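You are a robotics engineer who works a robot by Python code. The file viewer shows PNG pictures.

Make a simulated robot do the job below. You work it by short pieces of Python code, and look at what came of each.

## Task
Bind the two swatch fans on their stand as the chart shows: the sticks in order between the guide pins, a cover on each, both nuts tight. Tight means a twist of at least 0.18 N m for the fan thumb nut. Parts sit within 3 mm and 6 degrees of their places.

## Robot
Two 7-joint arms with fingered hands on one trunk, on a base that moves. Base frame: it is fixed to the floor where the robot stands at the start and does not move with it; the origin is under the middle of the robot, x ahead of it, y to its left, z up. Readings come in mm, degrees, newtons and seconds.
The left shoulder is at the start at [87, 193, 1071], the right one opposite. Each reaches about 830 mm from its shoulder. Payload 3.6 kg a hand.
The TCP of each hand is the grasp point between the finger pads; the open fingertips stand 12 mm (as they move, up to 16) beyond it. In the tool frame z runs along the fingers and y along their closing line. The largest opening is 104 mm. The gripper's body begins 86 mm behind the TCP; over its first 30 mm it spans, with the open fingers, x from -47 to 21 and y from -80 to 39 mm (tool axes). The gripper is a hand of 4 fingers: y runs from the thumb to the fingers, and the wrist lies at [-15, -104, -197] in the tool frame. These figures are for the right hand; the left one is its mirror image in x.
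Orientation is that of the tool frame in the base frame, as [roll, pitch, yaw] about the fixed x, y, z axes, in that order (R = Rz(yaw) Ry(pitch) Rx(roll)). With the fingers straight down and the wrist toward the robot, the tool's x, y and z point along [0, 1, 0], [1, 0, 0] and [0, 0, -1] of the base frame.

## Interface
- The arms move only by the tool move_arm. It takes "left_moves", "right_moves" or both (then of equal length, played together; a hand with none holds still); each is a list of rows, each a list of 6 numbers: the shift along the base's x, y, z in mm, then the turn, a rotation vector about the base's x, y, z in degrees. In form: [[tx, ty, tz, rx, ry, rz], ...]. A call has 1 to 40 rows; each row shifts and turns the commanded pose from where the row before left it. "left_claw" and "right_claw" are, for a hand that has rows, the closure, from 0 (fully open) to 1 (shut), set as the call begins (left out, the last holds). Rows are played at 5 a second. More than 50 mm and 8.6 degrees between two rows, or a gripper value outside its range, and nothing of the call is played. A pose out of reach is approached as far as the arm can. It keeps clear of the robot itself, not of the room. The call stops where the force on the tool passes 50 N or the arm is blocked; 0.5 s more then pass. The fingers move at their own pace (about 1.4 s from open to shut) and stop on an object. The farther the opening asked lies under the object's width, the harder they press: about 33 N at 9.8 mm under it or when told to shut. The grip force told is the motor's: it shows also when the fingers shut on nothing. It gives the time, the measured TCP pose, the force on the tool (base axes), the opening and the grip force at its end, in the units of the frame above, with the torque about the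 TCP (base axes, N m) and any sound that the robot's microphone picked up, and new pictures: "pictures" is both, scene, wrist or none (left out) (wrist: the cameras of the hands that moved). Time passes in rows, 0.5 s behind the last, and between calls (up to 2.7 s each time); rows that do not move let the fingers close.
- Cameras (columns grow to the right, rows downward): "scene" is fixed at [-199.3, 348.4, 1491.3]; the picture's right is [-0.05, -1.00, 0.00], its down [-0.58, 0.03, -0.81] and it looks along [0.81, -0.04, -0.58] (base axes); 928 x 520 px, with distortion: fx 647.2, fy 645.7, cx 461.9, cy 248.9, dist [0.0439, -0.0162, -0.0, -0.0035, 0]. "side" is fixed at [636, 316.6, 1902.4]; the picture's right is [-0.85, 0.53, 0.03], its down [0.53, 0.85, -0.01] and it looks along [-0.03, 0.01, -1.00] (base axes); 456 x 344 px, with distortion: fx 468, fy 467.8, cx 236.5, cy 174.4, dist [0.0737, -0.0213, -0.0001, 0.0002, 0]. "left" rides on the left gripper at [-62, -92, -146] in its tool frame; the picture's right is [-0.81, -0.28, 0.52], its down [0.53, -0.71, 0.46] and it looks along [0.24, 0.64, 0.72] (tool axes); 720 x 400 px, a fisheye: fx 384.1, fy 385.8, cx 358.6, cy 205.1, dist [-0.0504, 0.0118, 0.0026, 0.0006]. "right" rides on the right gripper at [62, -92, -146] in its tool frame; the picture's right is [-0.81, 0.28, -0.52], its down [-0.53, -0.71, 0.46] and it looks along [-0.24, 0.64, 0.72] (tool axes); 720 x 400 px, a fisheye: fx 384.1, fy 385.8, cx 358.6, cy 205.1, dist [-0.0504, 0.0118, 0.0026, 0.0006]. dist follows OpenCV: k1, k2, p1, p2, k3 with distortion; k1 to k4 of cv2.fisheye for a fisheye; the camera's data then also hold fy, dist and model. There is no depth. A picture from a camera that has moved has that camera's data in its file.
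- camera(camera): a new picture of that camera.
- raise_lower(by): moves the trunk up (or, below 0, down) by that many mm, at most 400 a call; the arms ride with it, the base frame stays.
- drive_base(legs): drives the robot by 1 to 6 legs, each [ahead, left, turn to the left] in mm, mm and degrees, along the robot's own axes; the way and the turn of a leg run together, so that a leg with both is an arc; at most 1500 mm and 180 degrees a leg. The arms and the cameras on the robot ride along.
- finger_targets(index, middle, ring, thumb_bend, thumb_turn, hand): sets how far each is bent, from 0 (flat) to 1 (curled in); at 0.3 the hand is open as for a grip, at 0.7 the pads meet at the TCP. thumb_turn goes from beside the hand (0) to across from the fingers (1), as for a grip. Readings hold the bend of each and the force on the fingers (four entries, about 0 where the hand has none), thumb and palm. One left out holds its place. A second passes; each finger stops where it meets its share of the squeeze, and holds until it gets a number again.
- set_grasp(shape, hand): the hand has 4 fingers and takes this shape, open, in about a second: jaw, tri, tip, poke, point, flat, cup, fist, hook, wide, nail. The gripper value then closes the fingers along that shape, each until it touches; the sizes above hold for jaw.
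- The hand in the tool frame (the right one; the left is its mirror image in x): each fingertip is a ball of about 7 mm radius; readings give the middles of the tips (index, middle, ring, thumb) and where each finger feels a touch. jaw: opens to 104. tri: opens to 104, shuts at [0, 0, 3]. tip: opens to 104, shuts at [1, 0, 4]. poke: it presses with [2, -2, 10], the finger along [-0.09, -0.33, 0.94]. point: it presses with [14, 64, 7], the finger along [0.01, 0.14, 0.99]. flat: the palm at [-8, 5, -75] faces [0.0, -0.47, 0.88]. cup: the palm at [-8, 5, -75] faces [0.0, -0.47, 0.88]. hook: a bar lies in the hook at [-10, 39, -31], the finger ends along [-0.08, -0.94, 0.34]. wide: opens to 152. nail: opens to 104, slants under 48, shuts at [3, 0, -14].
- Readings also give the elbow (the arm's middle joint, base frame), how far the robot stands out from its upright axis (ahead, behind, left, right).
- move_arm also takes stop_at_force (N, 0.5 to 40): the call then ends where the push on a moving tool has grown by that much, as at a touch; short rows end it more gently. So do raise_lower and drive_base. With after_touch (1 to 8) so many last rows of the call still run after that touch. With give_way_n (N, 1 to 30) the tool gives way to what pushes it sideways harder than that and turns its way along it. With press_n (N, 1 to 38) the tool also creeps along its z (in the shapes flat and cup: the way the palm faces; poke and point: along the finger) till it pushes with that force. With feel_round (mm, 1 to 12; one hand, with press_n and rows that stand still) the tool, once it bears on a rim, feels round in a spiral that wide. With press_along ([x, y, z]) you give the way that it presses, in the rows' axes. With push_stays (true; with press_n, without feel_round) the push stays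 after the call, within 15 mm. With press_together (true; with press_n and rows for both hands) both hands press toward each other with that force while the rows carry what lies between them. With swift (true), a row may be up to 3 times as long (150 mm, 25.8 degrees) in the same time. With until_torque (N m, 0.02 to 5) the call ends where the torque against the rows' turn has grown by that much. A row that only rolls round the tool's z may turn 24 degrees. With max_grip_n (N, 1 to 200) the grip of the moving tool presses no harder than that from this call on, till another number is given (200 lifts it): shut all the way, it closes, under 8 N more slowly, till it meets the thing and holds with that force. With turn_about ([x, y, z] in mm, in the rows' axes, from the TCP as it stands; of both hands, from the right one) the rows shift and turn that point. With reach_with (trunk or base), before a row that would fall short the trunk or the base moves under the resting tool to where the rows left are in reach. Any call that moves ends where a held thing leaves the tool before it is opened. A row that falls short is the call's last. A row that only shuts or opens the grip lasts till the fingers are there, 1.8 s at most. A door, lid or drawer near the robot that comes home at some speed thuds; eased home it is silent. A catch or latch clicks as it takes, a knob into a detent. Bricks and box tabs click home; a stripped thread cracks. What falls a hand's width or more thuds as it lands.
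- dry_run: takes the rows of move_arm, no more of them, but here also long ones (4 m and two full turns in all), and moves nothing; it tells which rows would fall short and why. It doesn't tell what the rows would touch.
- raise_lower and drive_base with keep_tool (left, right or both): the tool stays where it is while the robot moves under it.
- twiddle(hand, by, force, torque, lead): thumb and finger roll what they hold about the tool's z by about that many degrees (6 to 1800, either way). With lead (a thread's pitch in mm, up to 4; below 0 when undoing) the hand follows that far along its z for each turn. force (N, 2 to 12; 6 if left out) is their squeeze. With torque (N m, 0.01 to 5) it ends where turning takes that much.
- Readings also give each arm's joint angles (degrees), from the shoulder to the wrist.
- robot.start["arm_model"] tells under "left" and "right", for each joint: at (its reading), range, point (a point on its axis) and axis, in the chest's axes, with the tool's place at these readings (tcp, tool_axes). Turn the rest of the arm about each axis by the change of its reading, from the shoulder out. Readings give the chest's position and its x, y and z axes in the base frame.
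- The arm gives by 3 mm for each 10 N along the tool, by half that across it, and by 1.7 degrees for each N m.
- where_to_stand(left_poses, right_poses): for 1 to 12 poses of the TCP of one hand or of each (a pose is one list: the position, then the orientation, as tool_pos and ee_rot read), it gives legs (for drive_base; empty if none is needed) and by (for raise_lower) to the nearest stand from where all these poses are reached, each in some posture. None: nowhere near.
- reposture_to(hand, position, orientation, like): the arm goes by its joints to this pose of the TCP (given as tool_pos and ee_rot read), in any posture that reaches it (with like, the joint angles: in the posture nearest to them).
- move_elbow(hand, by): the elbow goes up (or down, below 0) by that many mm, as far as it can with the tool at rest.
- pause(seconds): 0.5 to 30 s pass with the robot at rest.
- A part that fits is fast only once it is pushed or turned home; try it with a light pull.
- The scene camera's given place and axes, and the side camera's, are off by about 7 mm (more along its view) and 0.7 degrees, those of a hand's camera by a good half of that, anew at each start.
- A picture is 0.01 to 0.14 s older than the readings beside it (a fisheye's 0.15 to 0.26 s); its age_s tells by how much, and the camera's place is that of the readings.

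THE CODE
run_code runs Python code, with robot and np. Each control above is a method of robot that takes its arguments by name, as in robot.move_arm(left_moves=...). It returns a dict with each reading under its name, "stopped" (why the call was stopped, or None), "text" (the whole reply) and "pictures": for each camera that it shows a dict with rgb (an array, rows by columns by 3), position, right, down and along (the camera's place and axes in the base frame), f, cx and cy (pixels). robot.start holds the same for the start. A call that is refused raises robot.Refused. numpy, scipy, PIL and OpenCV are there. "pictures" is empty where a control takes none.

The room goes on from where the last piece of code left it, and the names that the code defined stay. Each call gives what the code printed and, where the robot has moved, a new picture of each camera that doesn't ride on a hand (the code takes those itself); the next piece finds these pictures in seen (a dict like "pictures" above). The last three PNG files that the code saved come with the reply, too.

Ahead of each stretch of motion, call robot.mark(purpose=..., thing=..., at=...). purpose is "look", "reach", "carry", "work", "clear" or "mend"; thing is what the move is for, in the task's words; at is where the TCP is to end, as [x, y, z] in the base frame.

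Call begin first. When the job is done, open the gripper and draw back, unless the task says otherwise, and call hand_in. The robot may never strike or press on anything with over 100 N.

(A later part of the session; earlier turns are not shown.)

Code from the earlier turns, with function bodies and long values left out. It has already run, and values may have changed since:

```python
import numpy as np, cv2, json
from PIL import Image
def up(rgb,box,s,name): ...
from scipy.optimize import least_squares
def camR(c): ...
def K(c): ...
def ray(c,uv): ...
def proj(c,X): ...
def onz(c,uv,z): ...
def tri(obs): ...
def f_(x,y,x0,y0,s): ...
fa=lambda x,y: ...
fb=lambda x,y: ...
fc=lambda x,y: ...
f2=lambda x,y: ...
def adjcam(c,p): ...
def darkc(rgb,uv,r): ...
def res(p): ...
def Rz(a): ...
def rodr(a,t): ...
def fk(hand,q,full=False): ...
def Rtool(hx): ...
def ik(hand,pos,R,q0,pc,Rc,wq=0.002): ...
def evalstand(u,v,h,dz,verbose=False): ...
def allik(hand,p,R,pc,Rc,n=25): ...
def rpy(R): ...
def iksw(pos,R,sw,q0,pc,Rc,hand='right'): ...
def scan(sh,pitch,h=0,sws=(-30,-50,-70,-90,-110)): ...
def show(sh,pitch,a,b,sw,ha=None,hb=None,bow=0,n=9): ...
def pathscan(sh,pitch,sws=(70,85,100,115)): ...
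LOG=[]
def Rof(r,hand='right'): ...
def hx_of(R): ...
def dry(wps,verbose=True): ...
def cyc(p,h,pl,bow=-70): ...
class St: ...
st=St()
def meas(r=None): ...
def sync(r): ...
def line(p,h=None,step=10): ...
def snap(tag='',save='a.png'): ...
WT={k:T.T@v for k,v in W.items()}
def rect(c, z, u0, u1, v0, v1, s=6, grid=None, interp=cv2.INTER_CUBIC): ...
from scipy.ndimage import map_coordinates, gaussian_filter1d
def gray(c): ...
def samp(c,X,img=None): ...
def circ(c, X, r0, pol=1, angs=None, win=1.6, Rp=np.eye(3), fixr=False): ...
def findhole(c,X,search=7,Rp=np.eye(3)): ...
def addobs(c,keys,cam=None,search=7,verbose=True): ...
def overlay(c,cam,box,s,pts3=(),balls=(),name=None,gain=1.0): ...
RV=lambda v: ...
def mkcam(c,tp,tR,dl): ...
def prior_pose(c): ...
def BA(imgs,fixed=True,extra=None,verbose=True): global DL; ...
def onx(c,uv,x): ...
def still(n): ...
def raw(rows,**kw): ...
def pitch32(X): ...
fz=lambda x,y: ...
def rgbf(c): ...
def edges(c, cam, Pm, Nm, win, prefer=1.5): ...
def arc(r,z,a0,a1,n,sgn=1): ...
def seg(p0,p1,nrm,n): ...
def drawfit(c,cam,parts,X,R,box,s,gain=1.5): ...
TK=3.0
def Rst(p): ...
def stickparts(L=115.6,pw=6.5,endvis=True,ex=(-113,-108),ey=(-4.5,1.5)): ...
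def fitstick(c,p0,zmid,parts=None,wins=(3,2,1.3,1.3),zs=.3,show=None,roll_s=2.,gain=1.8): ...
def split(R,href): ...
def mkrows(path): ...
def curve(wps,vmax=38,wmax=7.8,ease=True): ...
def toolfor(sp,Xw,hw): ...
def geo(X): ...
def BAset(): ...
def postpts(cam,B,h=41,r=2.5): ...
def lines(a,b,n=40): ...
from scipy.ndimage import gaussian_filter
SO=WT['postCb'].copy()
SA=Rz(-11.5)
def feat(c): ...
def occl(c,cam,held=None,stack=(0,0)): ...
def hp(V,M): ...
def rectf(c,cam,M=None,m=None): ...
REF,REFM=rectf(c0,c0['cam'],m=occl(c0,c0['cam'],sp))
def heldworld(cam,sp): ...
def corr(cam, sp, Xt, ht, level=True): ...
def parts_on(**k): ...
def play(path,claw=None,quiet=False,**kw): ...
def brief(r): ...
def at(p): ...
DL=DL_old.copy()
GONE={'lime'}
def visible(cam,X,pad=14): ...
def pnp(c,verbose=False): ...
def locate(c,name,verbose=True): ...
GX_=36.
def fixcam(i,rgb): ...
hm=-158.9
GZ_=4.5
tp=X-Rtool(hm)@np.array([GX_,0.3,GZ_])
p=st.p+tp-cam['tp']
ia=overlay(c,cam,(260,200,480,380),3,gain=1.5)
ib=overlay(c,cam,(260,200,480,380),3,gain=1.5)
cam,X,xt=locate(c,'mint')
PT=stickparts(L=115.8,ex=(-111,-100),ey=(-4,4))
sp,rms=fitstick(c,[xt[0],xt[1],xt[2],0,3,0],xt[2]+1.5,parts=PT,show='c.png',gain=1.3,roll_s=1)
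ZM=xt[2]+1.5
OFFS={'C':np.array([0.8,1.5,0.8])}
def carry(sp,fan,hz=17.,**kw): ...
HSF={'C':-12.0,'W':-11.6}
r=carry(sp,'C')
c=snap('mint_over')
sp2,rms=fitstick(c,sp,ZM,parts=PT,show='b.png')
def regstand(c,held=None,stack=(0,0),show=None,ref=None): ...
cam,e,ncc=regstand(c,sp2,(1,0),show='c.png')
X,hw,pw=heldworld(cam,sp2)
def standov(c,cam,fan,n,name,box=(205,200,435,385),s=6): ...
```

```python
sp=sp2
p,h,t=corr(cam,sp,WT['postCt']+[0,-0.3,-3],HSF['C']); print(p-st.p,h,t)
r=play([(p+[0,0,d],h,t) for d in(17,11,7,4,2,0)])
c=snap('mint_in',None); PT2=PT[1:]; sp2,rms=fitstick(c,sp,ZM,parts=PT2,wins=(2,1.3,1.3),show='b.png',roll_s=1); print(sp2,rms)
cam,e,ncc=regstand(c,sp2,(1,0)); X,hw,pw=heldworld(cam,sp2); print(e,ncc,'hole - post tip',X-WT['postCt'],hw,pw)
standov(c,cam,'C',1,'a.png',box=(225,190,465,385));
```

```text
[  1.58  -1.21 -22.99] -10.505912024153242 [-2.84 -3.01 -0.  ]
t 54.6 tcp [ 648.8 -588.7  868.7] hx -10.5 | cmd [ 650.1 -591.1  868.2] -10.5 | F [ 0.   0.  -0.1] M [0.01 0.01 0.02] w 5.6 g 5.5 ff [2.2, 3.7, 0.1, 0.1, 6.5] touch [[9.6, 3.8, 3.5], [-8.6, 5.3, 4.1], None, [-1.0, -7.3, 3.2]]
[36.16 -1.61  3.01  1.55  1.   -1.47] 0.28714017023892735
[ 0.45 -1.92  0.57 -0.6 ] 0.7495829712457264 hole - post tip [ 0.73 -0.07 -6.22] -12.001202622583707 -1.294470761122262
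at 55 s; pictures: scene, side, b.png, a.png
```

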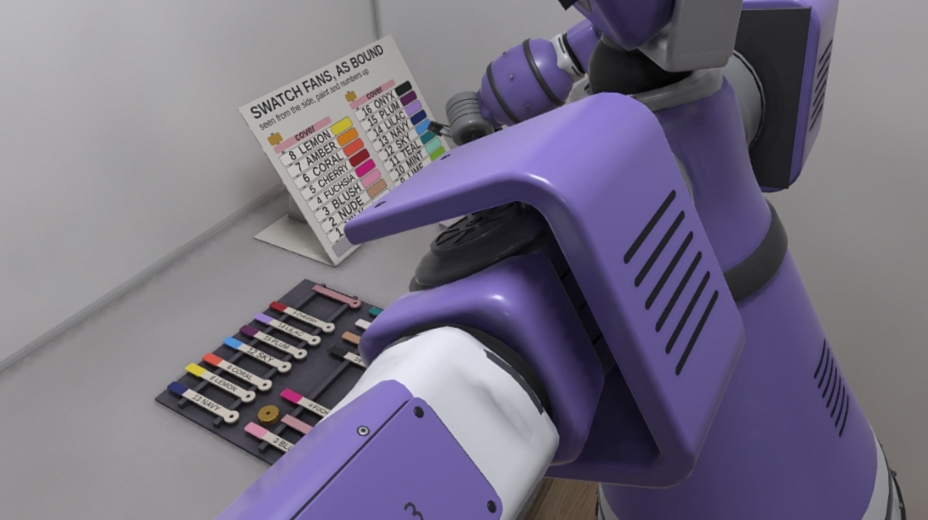

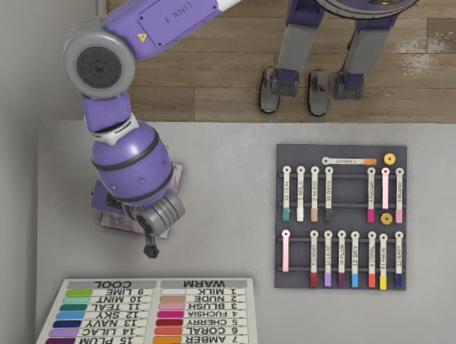

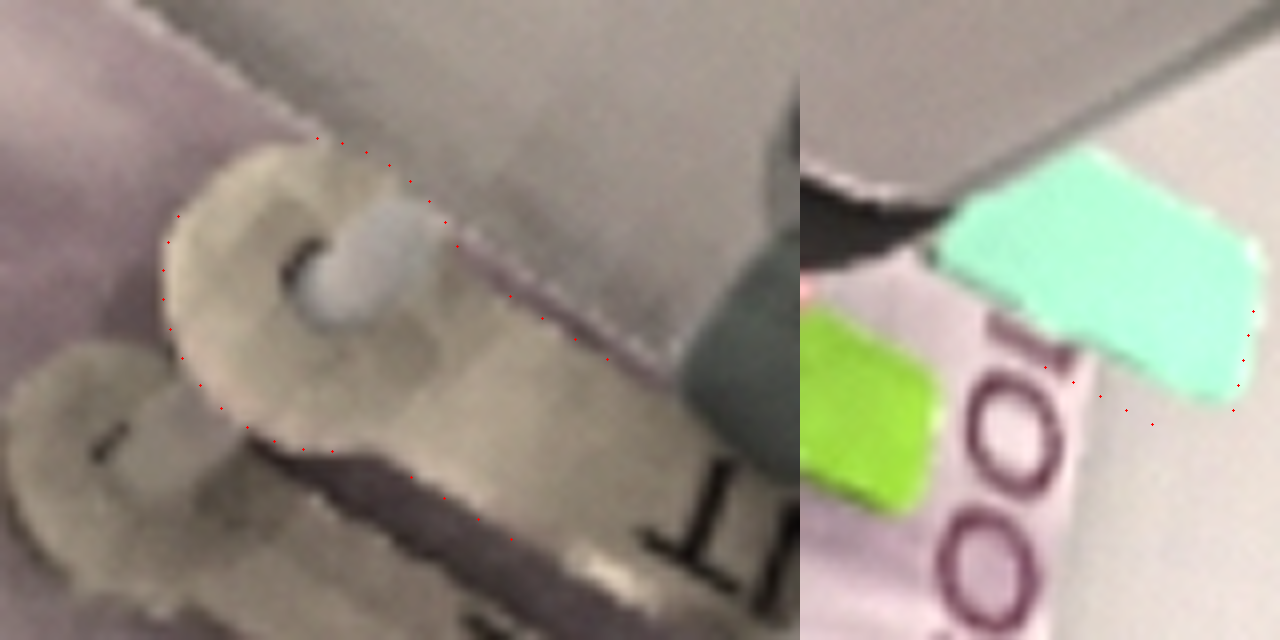

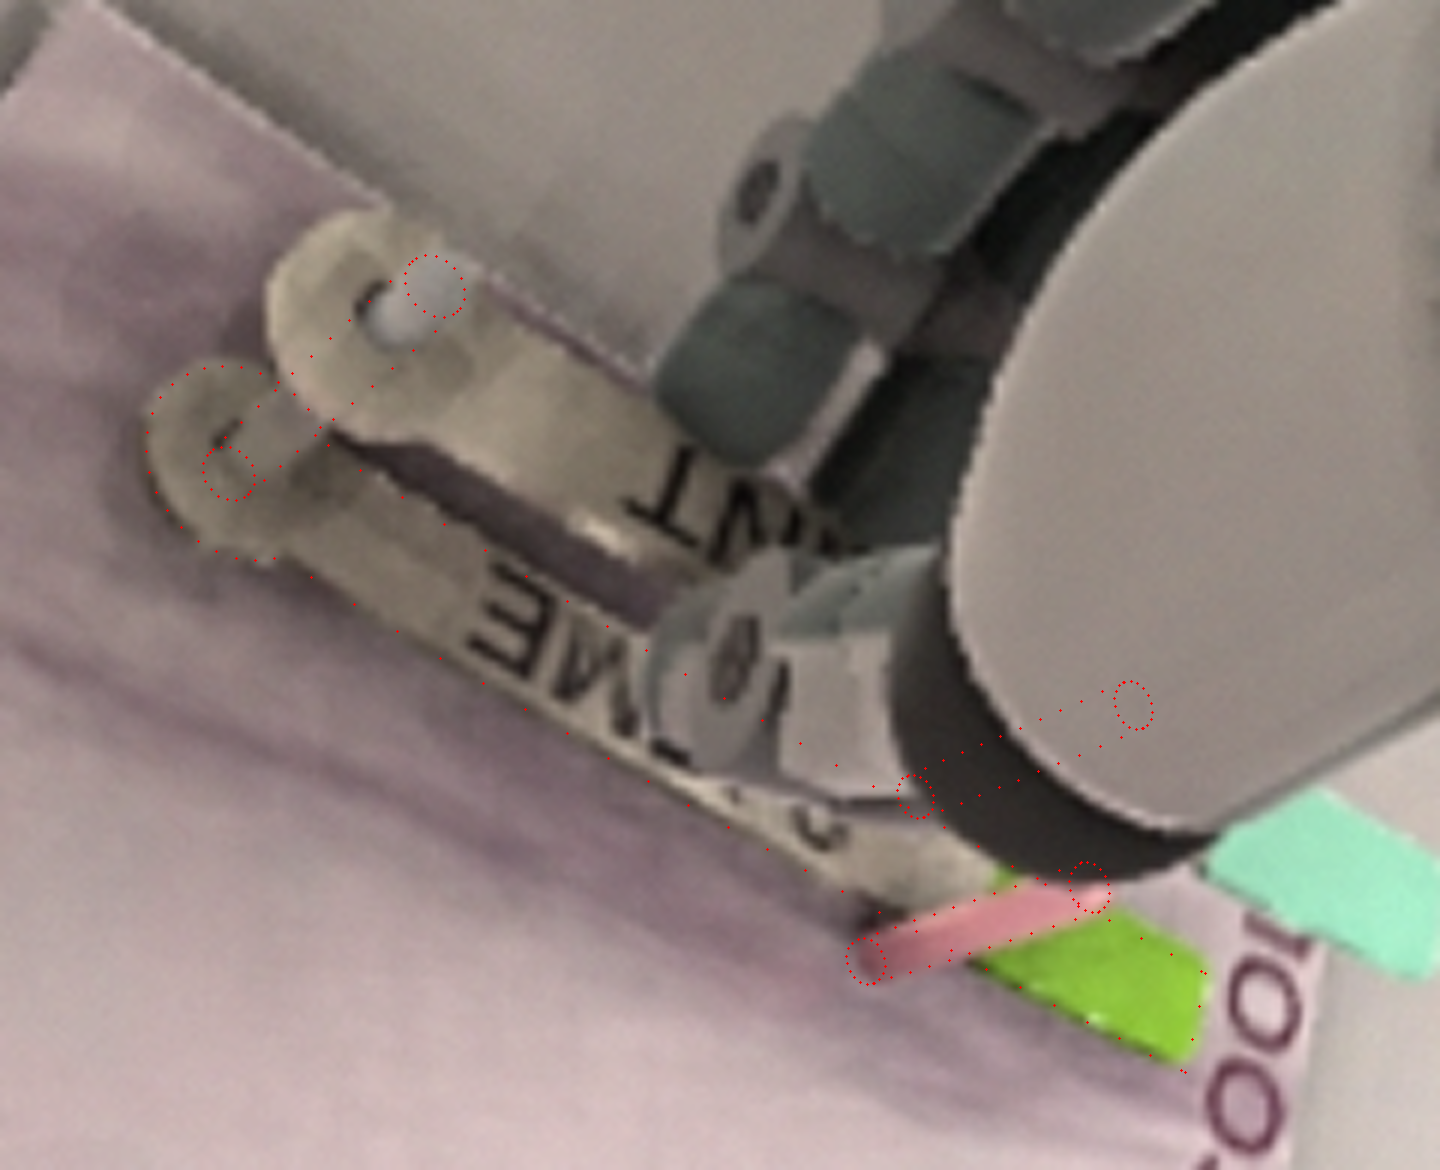

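```python
def parts_tri(hole=True,L=116.0,pw=6.6,cover=False):
    ps=([arc(2.75,0,0,345,24)] if hole else [])+[arc(9.05,0,40,130 if hole else 75,8),arc(9.05,TK,-125,0,12),seg([-10,6.05,0],[-18,6.05,0],[0,1,0],4),seg([-10,-6.05,TK],[-26,-6.05,TK],[0,-1,0],6)]
    tl=[seg([-L,-4,0],[-L,4,0],[-1,0,0],6),seg([-L+4,-pw,TK],[-L+16,-pw,TK],[0,-1,0],6),seg([-L+4,pw,0],[-L+14,pw,0],[0,1,0],5)]
    return ps,tl
def gradimg(c):
    if 'G' not in c:
        I=np.sqrt(c['rgb'].astype(float))*10; c['G']=[(gaussian_filter(I[...,i],.8,order=(0,1)),gaussian_filter(I[...,i],.8,order=(1,0))) for i in range(3)]
    return c['G']
def escore(c,cam,X,R,parts):
    tot=0
    for Pm,Nn,Tt in parts:
        a=proj(cam,X+Pm@R.T); t=proj(cam,X+(Pm+Tt*.1)@R.T)-a; t/=np.linalg.norm(t,axis=1)[:,None]
        g=np.array([map_coordinates(gx_,[a[:,1],a[:,0]],order=1)*t[:,1]-map_coordinates(gy_,[a[:,1],a[:,0]],order=1)*t[:,0] for gx_,gy_ in gradimg(c)])
        tot+=np.sqrt(np.linalg.norm(g.mean(1)))
    return tot
def fitheld(c,p0,zmid,hole=True,show=None,rng_=4.,pp=None):
    ct=mkcam(c,np.zeros(3),np.eye(3),DL); hd,tl=pp or parts_tri(hole); p=np.array(p0,float)
    ph,_=fitstick(c,p,zmid,parts=hd,wins=(4,2.5,1.5),roll_s=1); d=ray(ct,proj(ct,ph[:3])); best=None
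    for dp in np.arange(-rng_,rng_+.01,.4):
        for dy in np.arange(-rng_,rng_+.01,.4):
            q=p.copy(); q[3]+=dp; q[4]+=dy; q[5]=0; z=zmid-TK/2-ph[0]*np.sin(np.radians(q[3])); q[:3]=ct['position']+d*(z-ct['position'][2])/d[2]
            s_=escore(c,ct,q[:3],Rst(q),tl)
            if best is None or s_>best[0]: best=(s_,q)
    return fitstick(c,best[1],zmid,parts=hd+tl,wins=(1.5,1.2,1.2),show=show,roll_s=1,gain=1.5)
print(fitheld(LOG[-2],sp,ZM)); sp2,rms=fitheld(c,sp,ZM,False,show='b.png'); print(sp2,rms)
def report(cam,sp,fan):
    X,hw,pw=heldworld(cam,sp); Rw=cam['tR']@Rst(sp); gm=(WT['g'+fan+'1t']+WT['g'+fan+'2t'])/2
    print('hole-tip (stand axes)',SA.T@(X-WT['post'+fan+'t']),'heading %.2f pitch %.2f'%(hw,pw),'at pins',SA.T@(X-76*Rw[:,0]-gm))
report(cam,sp2,'C')
```

```text
(array([36.31, -0.78,  2.12,  3.06,  0.68,  0.92]), np.float64(0.14628261089930014))
[36.09 -1.76  3.18  1.34 -0.62  1.43] 0.18373711454439662
hole-tip (stand axes) [ 0.66  0.22 -6.39] heading -10.46 pitch -1.61 at pins [ 0.68 -2.14  4.02]
at 55 s; pictures: b.png
```

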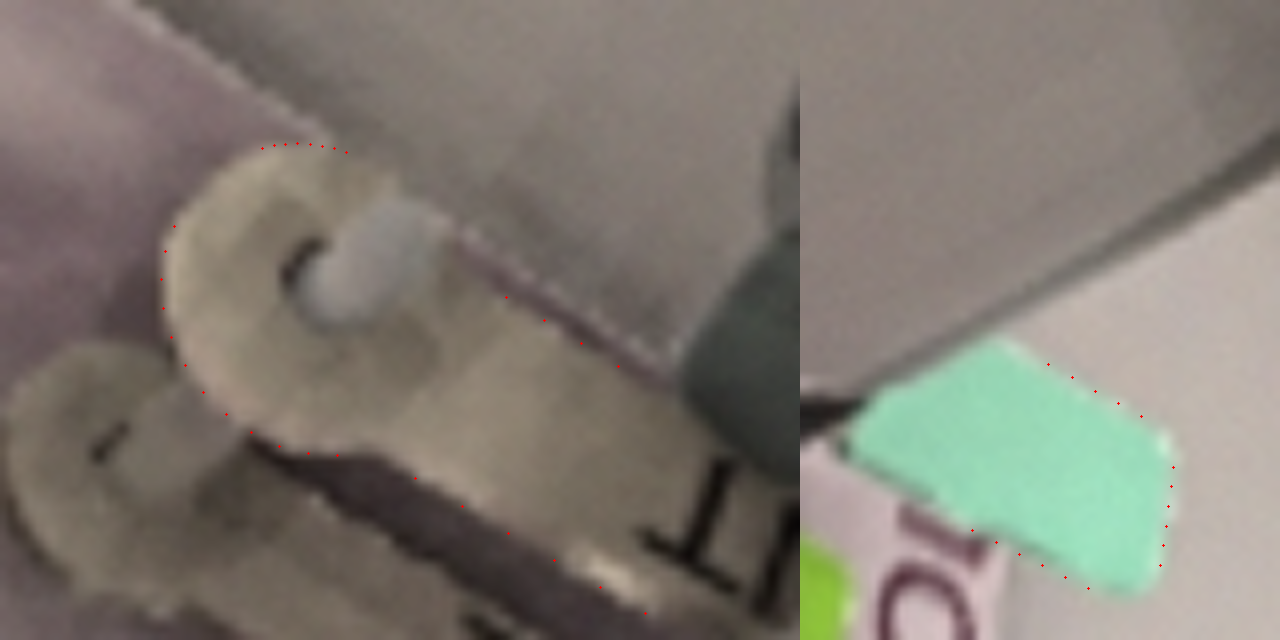

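```python
def gripcorr(cam,sp,fan):
    X,hw,pw=heldworld(cam,sp); Rw=cam['tR']@Rst(sp); gm=(WT['g'+fan+'1t']+WT['g'+fan+'2t'])/2
    ey=(SA.T@(X-76*Rw[:,0]-gm))[1]; ex=(SA.T@(X-WT['post'+fan+'t']))[0]
    return SA@np.array([-ex*.7,-ey*sp[0]/76*1.15,0]),X
d,X=gripcorr(cam,sp2,'C'); print(d)
h,t=split(st.R,st.h); t=t+[1.5,1.2,0]; p=st.p+d
zg=(cam['tp']+cam['tR']@[0,0,ZM])[2]; drop=zg-(830.2+8.0); print(zg,drop)
r=play([(p-[0,0,z],h,t) for z in [0,2,5]+list(np.linspace(9,drop,5))],stop_at_force=3)
c=snap('mint_low',None); sp3,rms=fitheld(c,sp2,ZM,False); print(sp3,rms)
cam,e,ncc=regstand(c,sp3,(2,0)); print(e,ncc); report(cam,sp3,'C')
standov(c,cam,'C',1,'a.png',box=(235,180,475,375));
```

```text
[-0.22  1.24  0.  ]
864.1095070871354 25.909507087135353
t 57.0 tcp [ 649.4 -588.8  844.8] hx -10.4 | cmd [ 649.9 -589.8  844.4] -10.5 | F [-0.5  0.3  1. ] M [-0.04  0.    0.01] w 4.7 g 4.4 ff [2.5, 3.3, 0.1, 0.0, 6.0] touch [[8.3, 4.7, 3.7], [-7.9, 3.9, 4.4], None, [0.0, -7.6, 4.0]]
   ["stopped in row 8 (right hand): the force on the tool changed by as much as was asked; the commanded pose now lies on the row's line, as far along as the tool got"]
[36.14 -0.65  1.54  3.96  0.41  1.03] 0.2820047836528247
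[-0.06 -0.76  0.24 -0.68] 0.44887791412941697
hole-tip (stand axes) [  0.18   0.65 -28.41] heading -11.46 pitch 2.19 at pins [  0.22  -0.39 -23.04]
at 57 s; pictures: scene, side, a.png
```

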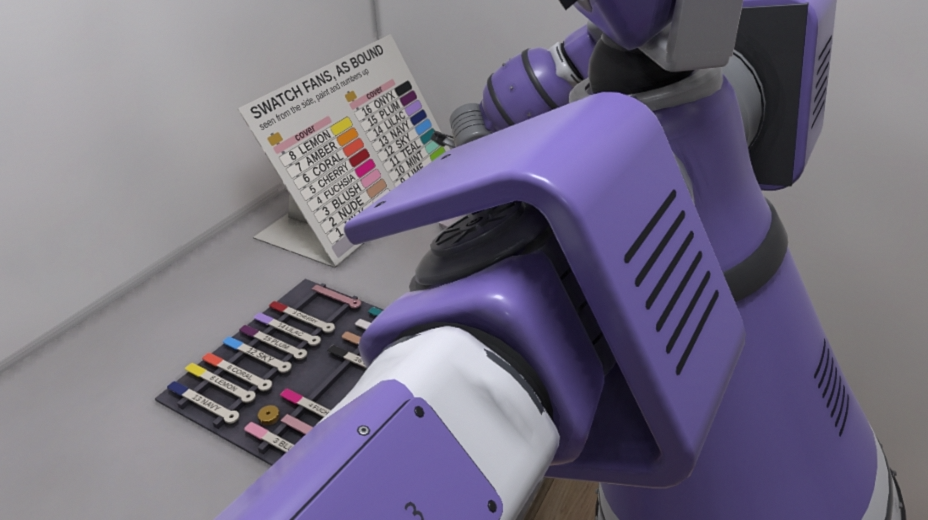

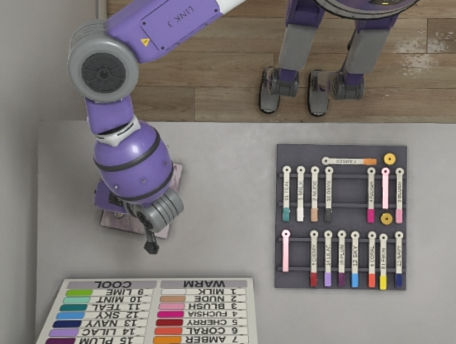

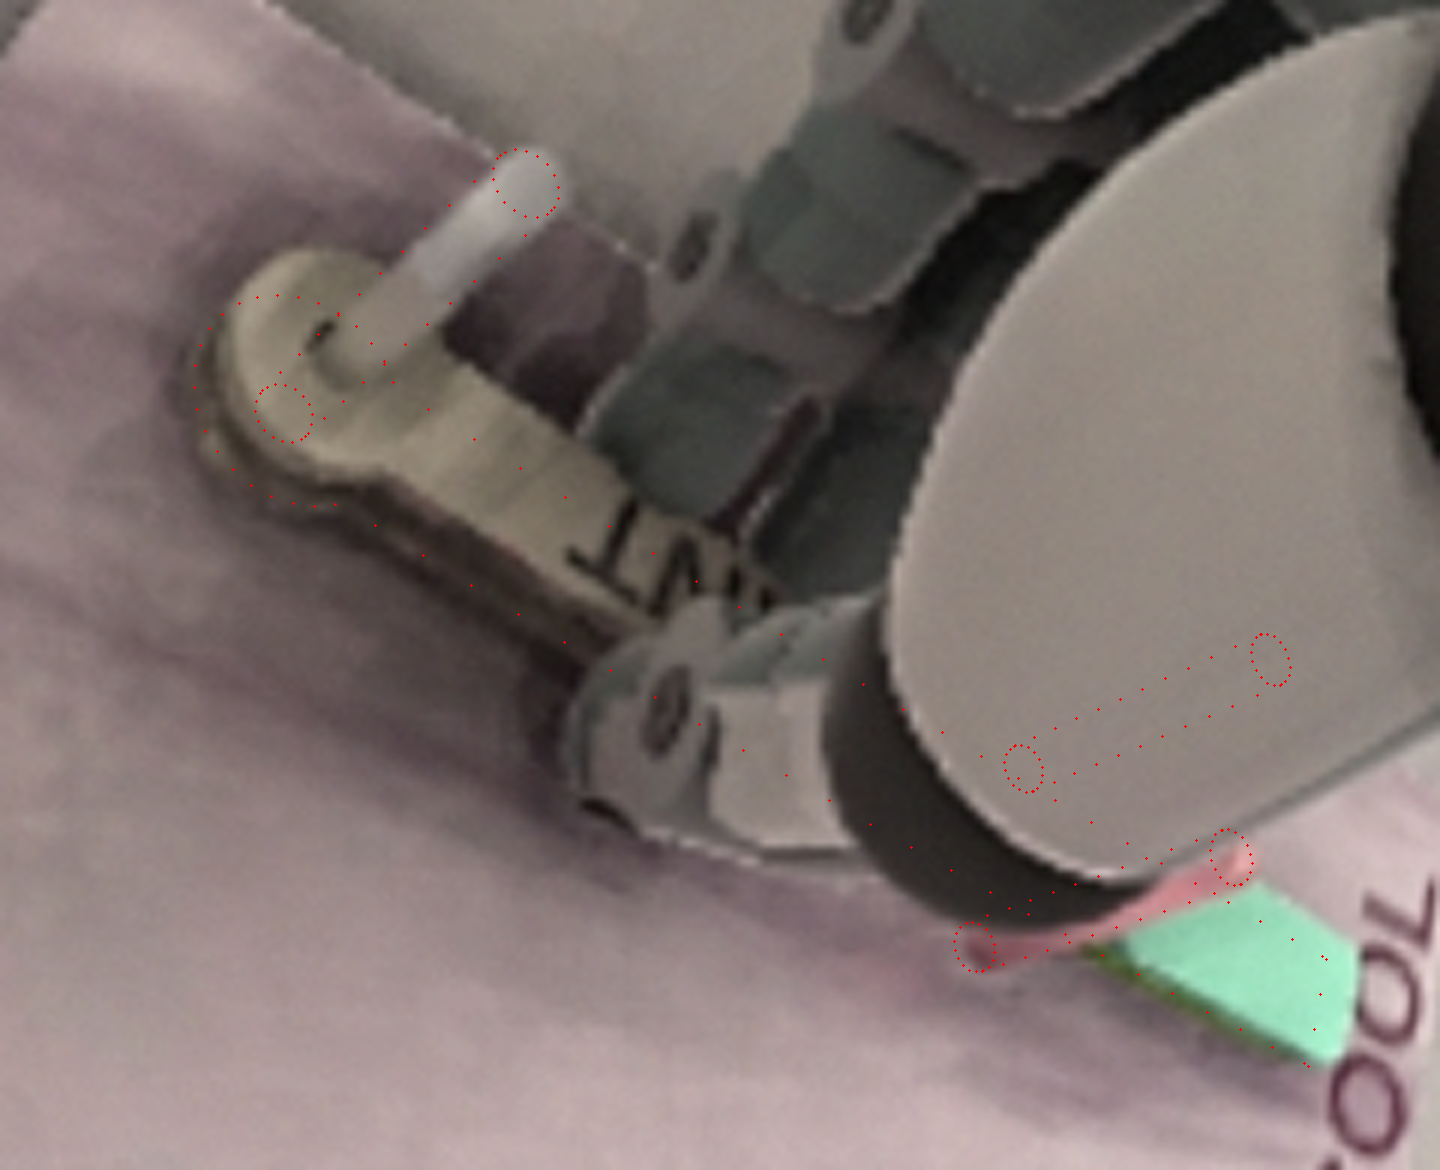

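```python
STACK={'C':2,'W':0}; POFF=np.array([0.3,1.0,0.6])
def leave(name,hp=-180,dz=20,claw=0.82,prev=''):
    # let go, rise, swing to above the next stick
    tp=WT[name]-Rtool(hp)@np.array([GX_,0.3,GZ_]); pg=tp-POFF+[0,0,dz]
    robot.mark(purpose='reach',thing='stick '+LAB[name],at=at(tp))
    p0=st.p.copy(); h0,t0=split(st.R,st.h); top=np.array([p0[0],p0[1],888.]); mid=np.array([(p0[0]+pg[0])/2-65,(p0[1]+pg[1])/2,912])
    path=[(p0,h0,t0),(p0+[0,0,1],h0,t0)]+curve([(p0+[0,0,16],h0,t0),(top,h0-1,t0*.5),(top+[-12,35,17],h0-13),(mid,(h0+hp)/2),(pg+[-3,-16,22],hp+6),(pg+[0,0,2],hp)])+[(pg,hp,np.zeros(3))]
    rows,_,_=mkrows(path); o=robot.dry_run(right_moves=rows)['text']; assert o.startswith('every row'),o
    return play(path,claw=claw)
def grab(name,hp=-180,yoff=0.3):
    c=snap(name+'_pre',None); cam,X,xt=locate(c,name); WT[name]=X
    p=st.p+cam['tR']@(xt-[GX_,yoff+.4,GZ_]); dz=st.p[2]-p[2]; assert np.linalg.norm((p-st.p)[:2])<6 and 10<dz<30,(p-st.p)
    play([(p+[0,0,dz*f],hp) for f in(.65,.3,.08,0)],quiet=True)
    c=snap(name+'_down',None); cam,X,xt=locate(c,name,False); print('open: hole in tool',xt)
    assert abs(xt[2]-GZ_)<1.1 and abs(xt[1]-yoff)<2.5,'off'
    return shut(name)
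def shut(name):
    GONE.add(name); r=raw(still(3),right_claw=1.0,max_grip_n=5); brief(r)
    c=snap(name+'_shut',None); cam,X,xt=locate(c,name,False); print('shut: hole in tool',xt)
    assert min(r['right_finger forces'][i] for i in(0,1,4))>1,'no grip'
    return xt
LAB=dict(milk='1 MILK',nude='2 NUDE',blush='3 BLUSH',fuchsia='4 FUCHSIA',cherry='5 CHERRY',coral='6 CORAL',amber='7 AMBER',lemon='8 LEMON',lime='9 LIME',mint='10 MINT',teal='11 TEAL',sky='12 SKY',navy='13 NAVY',lilac='14 LILAC',plum='15 PLUM',onyx='16 ONYX',covA='cover',covB='cover')
r=leave('teal'); xt=grab('teal'); up(LOG[-1]['rgb'],(0,0,720,400),2,'a.png')
```

```text
t 63.6 tcp [ 617. -219.  862.] hx 180.0 | cmd [ 618.2 -220.4  861.7] -180.0 | F [-0.7  0.9 -0.4] M [ 0.03  0.01 -0.01] w 18.0 g 0.1 ff [0.0, 0.0, 0.0, 0.0, 0.1] touch None
pnp ['teal', 'milk', 'nude', 'onyx', 'covB', 'amber'] [ 0.82  0.19 -0.1   0.16  0.06 -0.12] rms px 0.25
teal hole [ 582.48 -218.92  837.83] in tool [35.64 -0.63 24.12] tool [ 618.13 -218.38  861.94]
open: hole in tool [35.93  0.23  4.5 ]
t 66.2 tcp [ 618.4 -218.9  842.7] hx -179.9 | cmd [ 618.6 -221.7  842.1] -180.0 | F [-0.2 -0.5 -0.1] M [ 0.01 -0.01  0.01] w 7.3 g 5.1 ff [2.5, 2.8, 0.1, 0.0, 5.3] touch [[9.3, 4.7, 4.3], [-9.2, 4.6, 4.0], None, [-0.3, -6.3, 2.6]]
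shut: hole in tool [35.67  0.62  3.74]
at 66 s; pictures: scene, side, a.png
```

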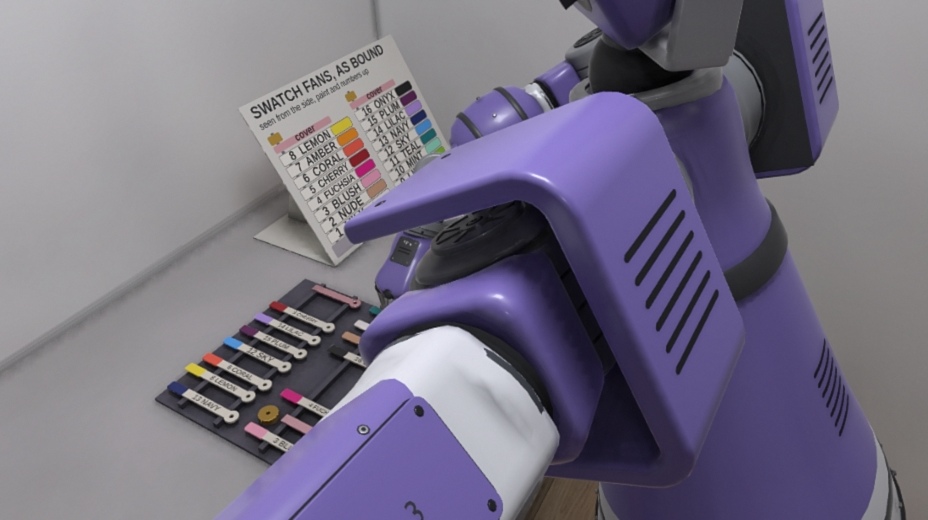

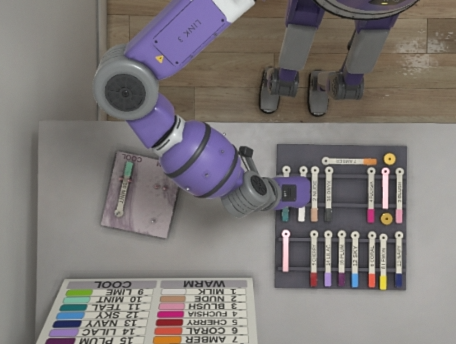

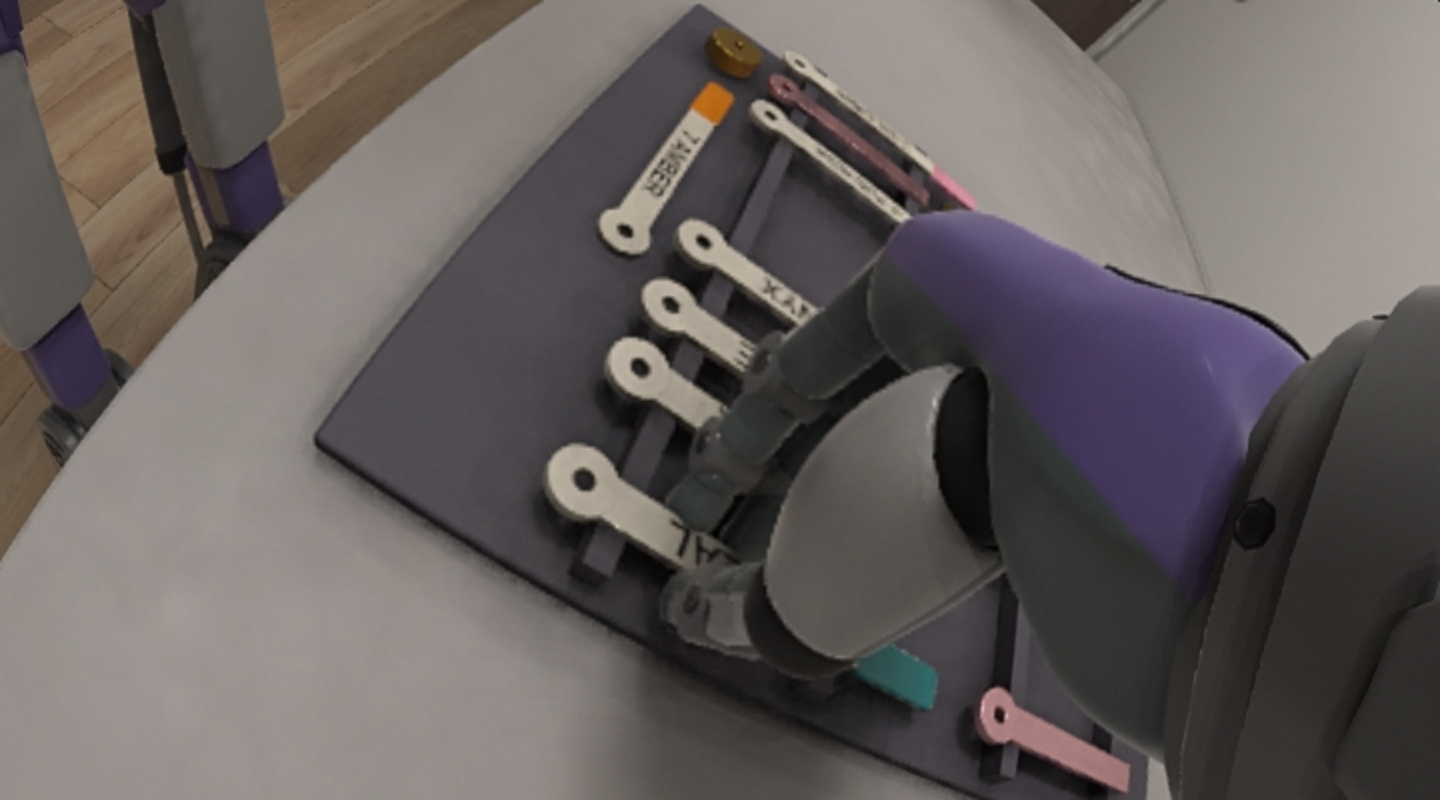

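```python
BIAS={'C':np.array([0.3,0.55,0]),'W':np.array([0.3,0.55,0])}; OFFS={'C':np.array([-0.8,0.6,1.8]),'W':np.array([-0.8,0.6,1.8])}
def carry(sp,fan,hz=11.):
    p,R=toolfor(sp,WT['post'+fan+'t']+SA@BIAS[fan]+[0,0,hz],HSF[fan]+.7); h,t=split(R,0); p=p-OFFS[fan]; p0=st.p.copy(); h0=st.h
    mid=np.array([(p0[0]+p[0])/2-65,(p0[1]+p[1])/2,915])
    path=curve([(p0+[0,0,22],h0),(p0+[-6,-22,52],h0+9),(mid,(h0+h)/2),(p+[-5,22,20],h-7,t),(p+[0,0,2],h,t)])+[(p,h,t)]
    rows,_,_=mkrows(path); o=robot.dry_run(right_moves=rows)['text']; assert o.startswith('every row'),o
    return play(path)
def stk(): return (STACK['C'],STACK['W'])
def over(name,fan,xt,pp=None):
    global ZM,sp,cam
    ZM=(xt[2]+GZ_)/2+1.5
    sp,rms=fitheld(LOG[-1],[xt[0],xt[1],xt[2],0,1.5,0],xt[2]+1.5,pp=pp); print('on rails',sp,round(rms,2))
    sp=sp+[0,-1,-1,1.5,-1,0]; sp[5]=0
    robot.mark(purpose='carry',thing='stick '+LAB[name],at=at(WT['post'+fan+'b']-SA[:,0]*36+[0,0,max(14.5,3*STACK[fan]+8)]))
    carry(sp,fan)
    c=snap(name+'_over',None); sp,rms=fitheld(c,sp,ZM,show='b.png',pp=pp); print('held',sp,round(rms,2))
    cam,e,ncc=regstand(c,sp,stk()); print('reg',e,round(ncc,2)); report(cam,sp,fan)
    return rms,ncc
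def thread(name,fan,pp=None):
    global sp,cam
    p,h,t=corr(cam,sp,WT['post'+fan+'t']+SA@BIAS[fan]+[0,0,-1.5],HSF[fan]); dz=st.p[2]-p[2]; print('step',p-st.p,round(h-st.h,2))
    assert np.linalg.norm((p-st.p)[:2])<7
    play([(p+[0,0,d],h,t) for d in(dz-1.5,7,4.5,2,0)])
    c=snap(name+'_in',None); sp0=sp; sp,rms=fitheld(c,sp,ZM,False,pp=pp); print('change in hand',sp-sp0,round(rms,2))
    cam,e,ncc=regstand(c,sp,stk()); print('reg',e,round(ncc,2)); report(cam,sp,fan)
    standov(c,cam,fan,STACK[fan],'a.png',box=(235,185,485,385),s=5)
    return sp-sp0
over('teal','C',xt); d=thread('teal','C')
```

```text
on rails [35.65  0.46  3.54  0.34  1.26 -0.11] 0.34
t 71.6 tcp [ 650.1 -588.1  883.9] hx -11.1 | cmd [ 651.  -589.3  883.8] -11.0 | F [ 0.1  0.1 -0.2] M [-0.01  0.02 -0.01] w 6.0 g 4.6 ff [2.5, 2.6, 0.0, 0.1, 5.2] touch [[8.9, 4.8, 3.9], [-8.4, 5.2, 4.3], None, [0.3, -6.5, 3.0]]
held [36.07  0.08  4.12 -0.01  0.88  1.79] 0.27
reg [ 0.85 -1.3   1.18 -0.48] 0.78
hole-tip (stand axes) [ 1.88 -0.11  8.66] heading -12.48 pitch -2.25 at pins [ 1.93  0.21 19.92]
step [ -1.66   0.7  -11.57] 0.48
t 73.0 tcp [ 649.7 -587.5  873. ] hx -10.7 | cmd [ 649.4 -588.6  872.2] -10.6 | F [-0.1 -0.8 -0.7] M [-0.02 -0.04  0.  ] w 6.1 g 4.8 ff [3.2, 2.3, 0.0, 0.0, 5.3] touch [[8.7, 5.2, 3.6], [-7.5, 5.7, 4.3], None, [0.3, -7.1, 2.9]]
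change in hand [ 0.06  0.09 -0.16  0.33  0.26  0.67] 0.32
reg [ 0.11 -0.66 -0.1  -0.41] 0.76
hole-tip (stand axes) [ 0.56  1.02 -1.72] heading -12.25 pitch 0.71 at pins [0.56 1.03 5.61]
at 73 s; pictures: scene, side, b.png, a.png
```

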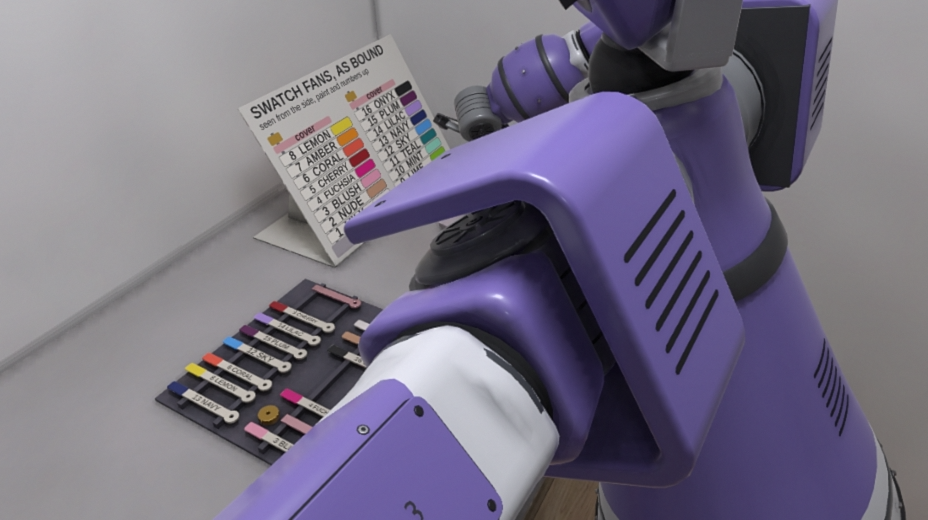

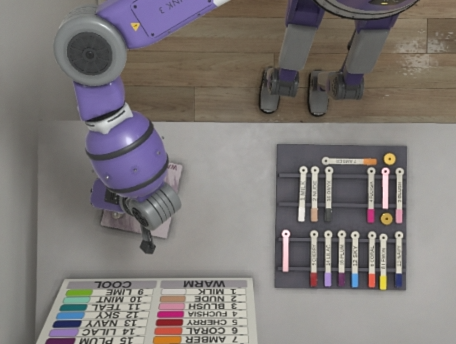

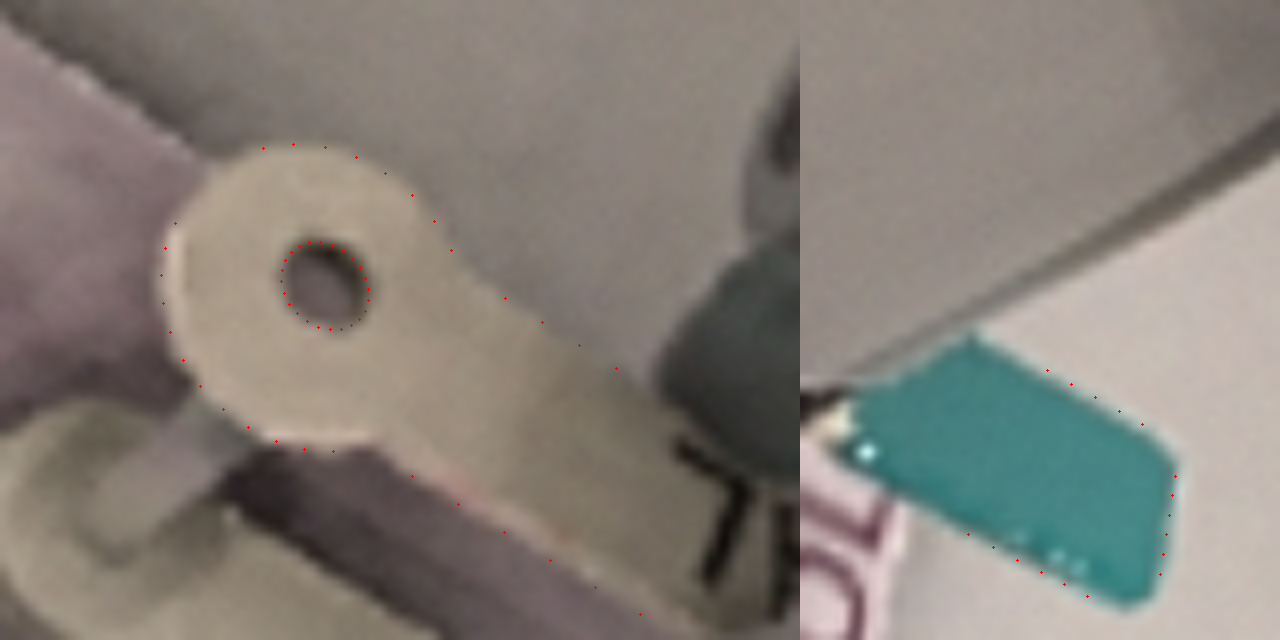

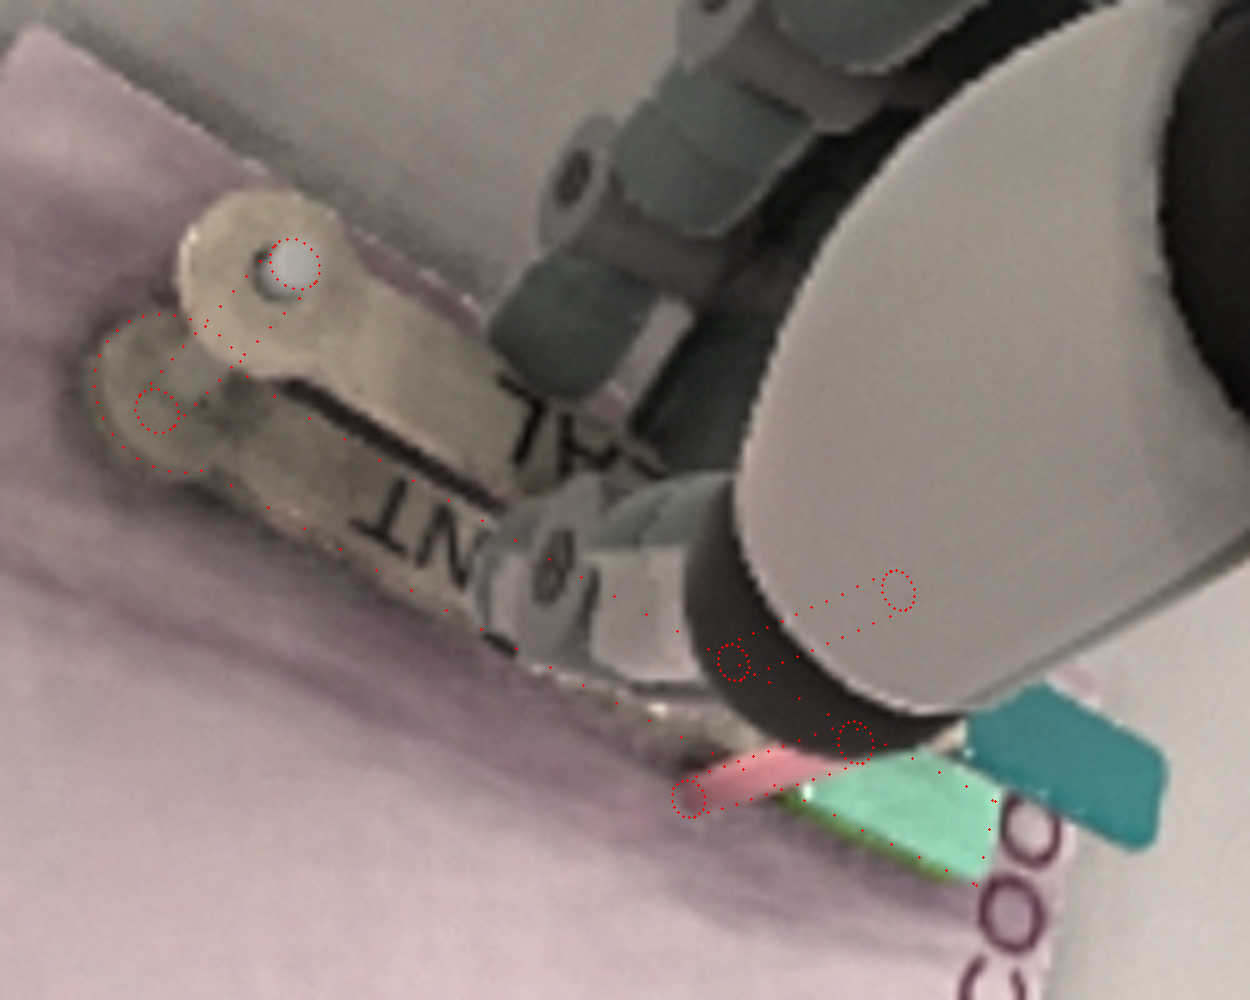

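```python
BIAS={'C':np.array([0.4,0.8,0]),'W':np.array([0.4,0.8,0])}
def lower(name,fan,pp=None,gap=1.8):
    global sp,cam
    X,hw,pw=heldworld(cam,sp); Rw=cam['tR']@Rst(sp); gm=(WT['g'+fan+'1t']+WT['g'+fan+'2t'])/2
    ey=(SA.T@(X-76*Rw[:,0]-gm)-BIAS[fan])[1]; ex=(SA.T@(X-WT['post'+fan+'t'])-BIAS[fan])[0]
    d=SA@np.array([-ex*.6,-ey*sp[0]/76,0]); assert abs(ey)<4
    zb=(cam['tp']+cam['tR']@[0,0,ZM+1.5])[2]; drop=min(zb-(830.2+3*STACK[fan]+gap),cam['tp'][2]-845.3)
    h,t=split(st.R,st.h); p=st.p+d
    zs=[1.5]+list(np.linspace(0,drop,int(np.ceil(drop/4.9))+1)[1:])
    r=play([(p-[0,0,z],h,t) for z in zs],stop_at_force=3)
    c=snap(name+'_low',None); sp,rms=fitheld(c,sp,ZM,False,pp=pp); STACK[fan]+=1
    cam,e,ncc=regstand(c,sp,stk()); report(cam,sp,fan); X,hw,pw=heldworld(cam,sp)
    zb=(cam['tp']+cam['tR']@[0,0,ZM+1.5])[2]; left=zb-(830.2+3*(STACK[fan]-1)); print('drop %.1f, left over the stack %.1f'%(drop,left))
    standov(c,cam,fan,0,'b.png',box=(235,185,485,385),s=5)
    Rw=cam['tR']@Rst(sp); ey=(SA.T@(X-76*Rw[:,0]-gm)-BIAS[fan])[1]
    assert left<(8.5 if STACK[fan]==1 else 5.5) and abs(pw)<4.5 and abs(ey)<2.5,'not down'
lower('teal','C'); r=leave('sky'); xt=grab('sky'); up(LOG[-1]['rgb'],(0,0,720,400),2,'a.png')
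```

```text
t 74.9 tcp [ 648.9 -586.4  844.6] hx -10.6 | cmd [ 649.2 -588.7  844.6] -10.6 | F [-1.1 -1.2 -0.1] M [-0.01  0.02  0.  ] w 6.6 g 5.5 ff [3.6, 2.8, 0.1, 0.0, 5.2] touch [[8.3, 6.7, 4.6], [-8.7, 4.2, 4.6], None, [0.6, -7.6, 3.0]]
hole-tip (stand axes) [ -0.89  -0.68 -28.77] heading -12.73 pitch 1.09 at pins [ -0.87  -0.04 -21.95]
drop 27.6, left over the stack 2.3
t 81.4 tcp [765.4 -61.  861.8] hx -179.9 | cmd [763.9 -63.6 861.7] -180.0 | F [-0.9  0.4 -0.2] M [ 0.    0.   -0.01] w 19.8 g 0.0 ff [0.0, 0.1, 0.0, 0.0, 0.0] touch None
pnp ['fuchsia', 'covA', 'blush', 'lilac', 'plum', 'sky', 'coral', 'lemon', 'navy'] [-0.22 -0.94  1.16  0.    0.24  0.12] rms px 0.24
sky hole [728.39 -62.18 837.81] in tool [36.57 -0.12 25.37] tool [765.07 -61.98 863.03]
open: hole in tool [35.5   1.    5.26]
t 83.9 tcp [762.8 -62.4 841.4] hx -179.8 | cmd [763.3 -64.4 840.8] -180.0 | F [ 0.2 -0.6  0.4] M [-0.04  0.03 -0.01] w 9.2 g 5.1 ff [2.5, 2.7, 0.0, 0.0, 5.1] touch [[8.5, 4.3, 3.6], [-7.5, 4.5, 5.0], None, [0.2, -7.3, 3.1]]
shut: hole in tool [34.89  0.76  3.35]
at 84 s; pictures: scene, side, b.png, a.png
```

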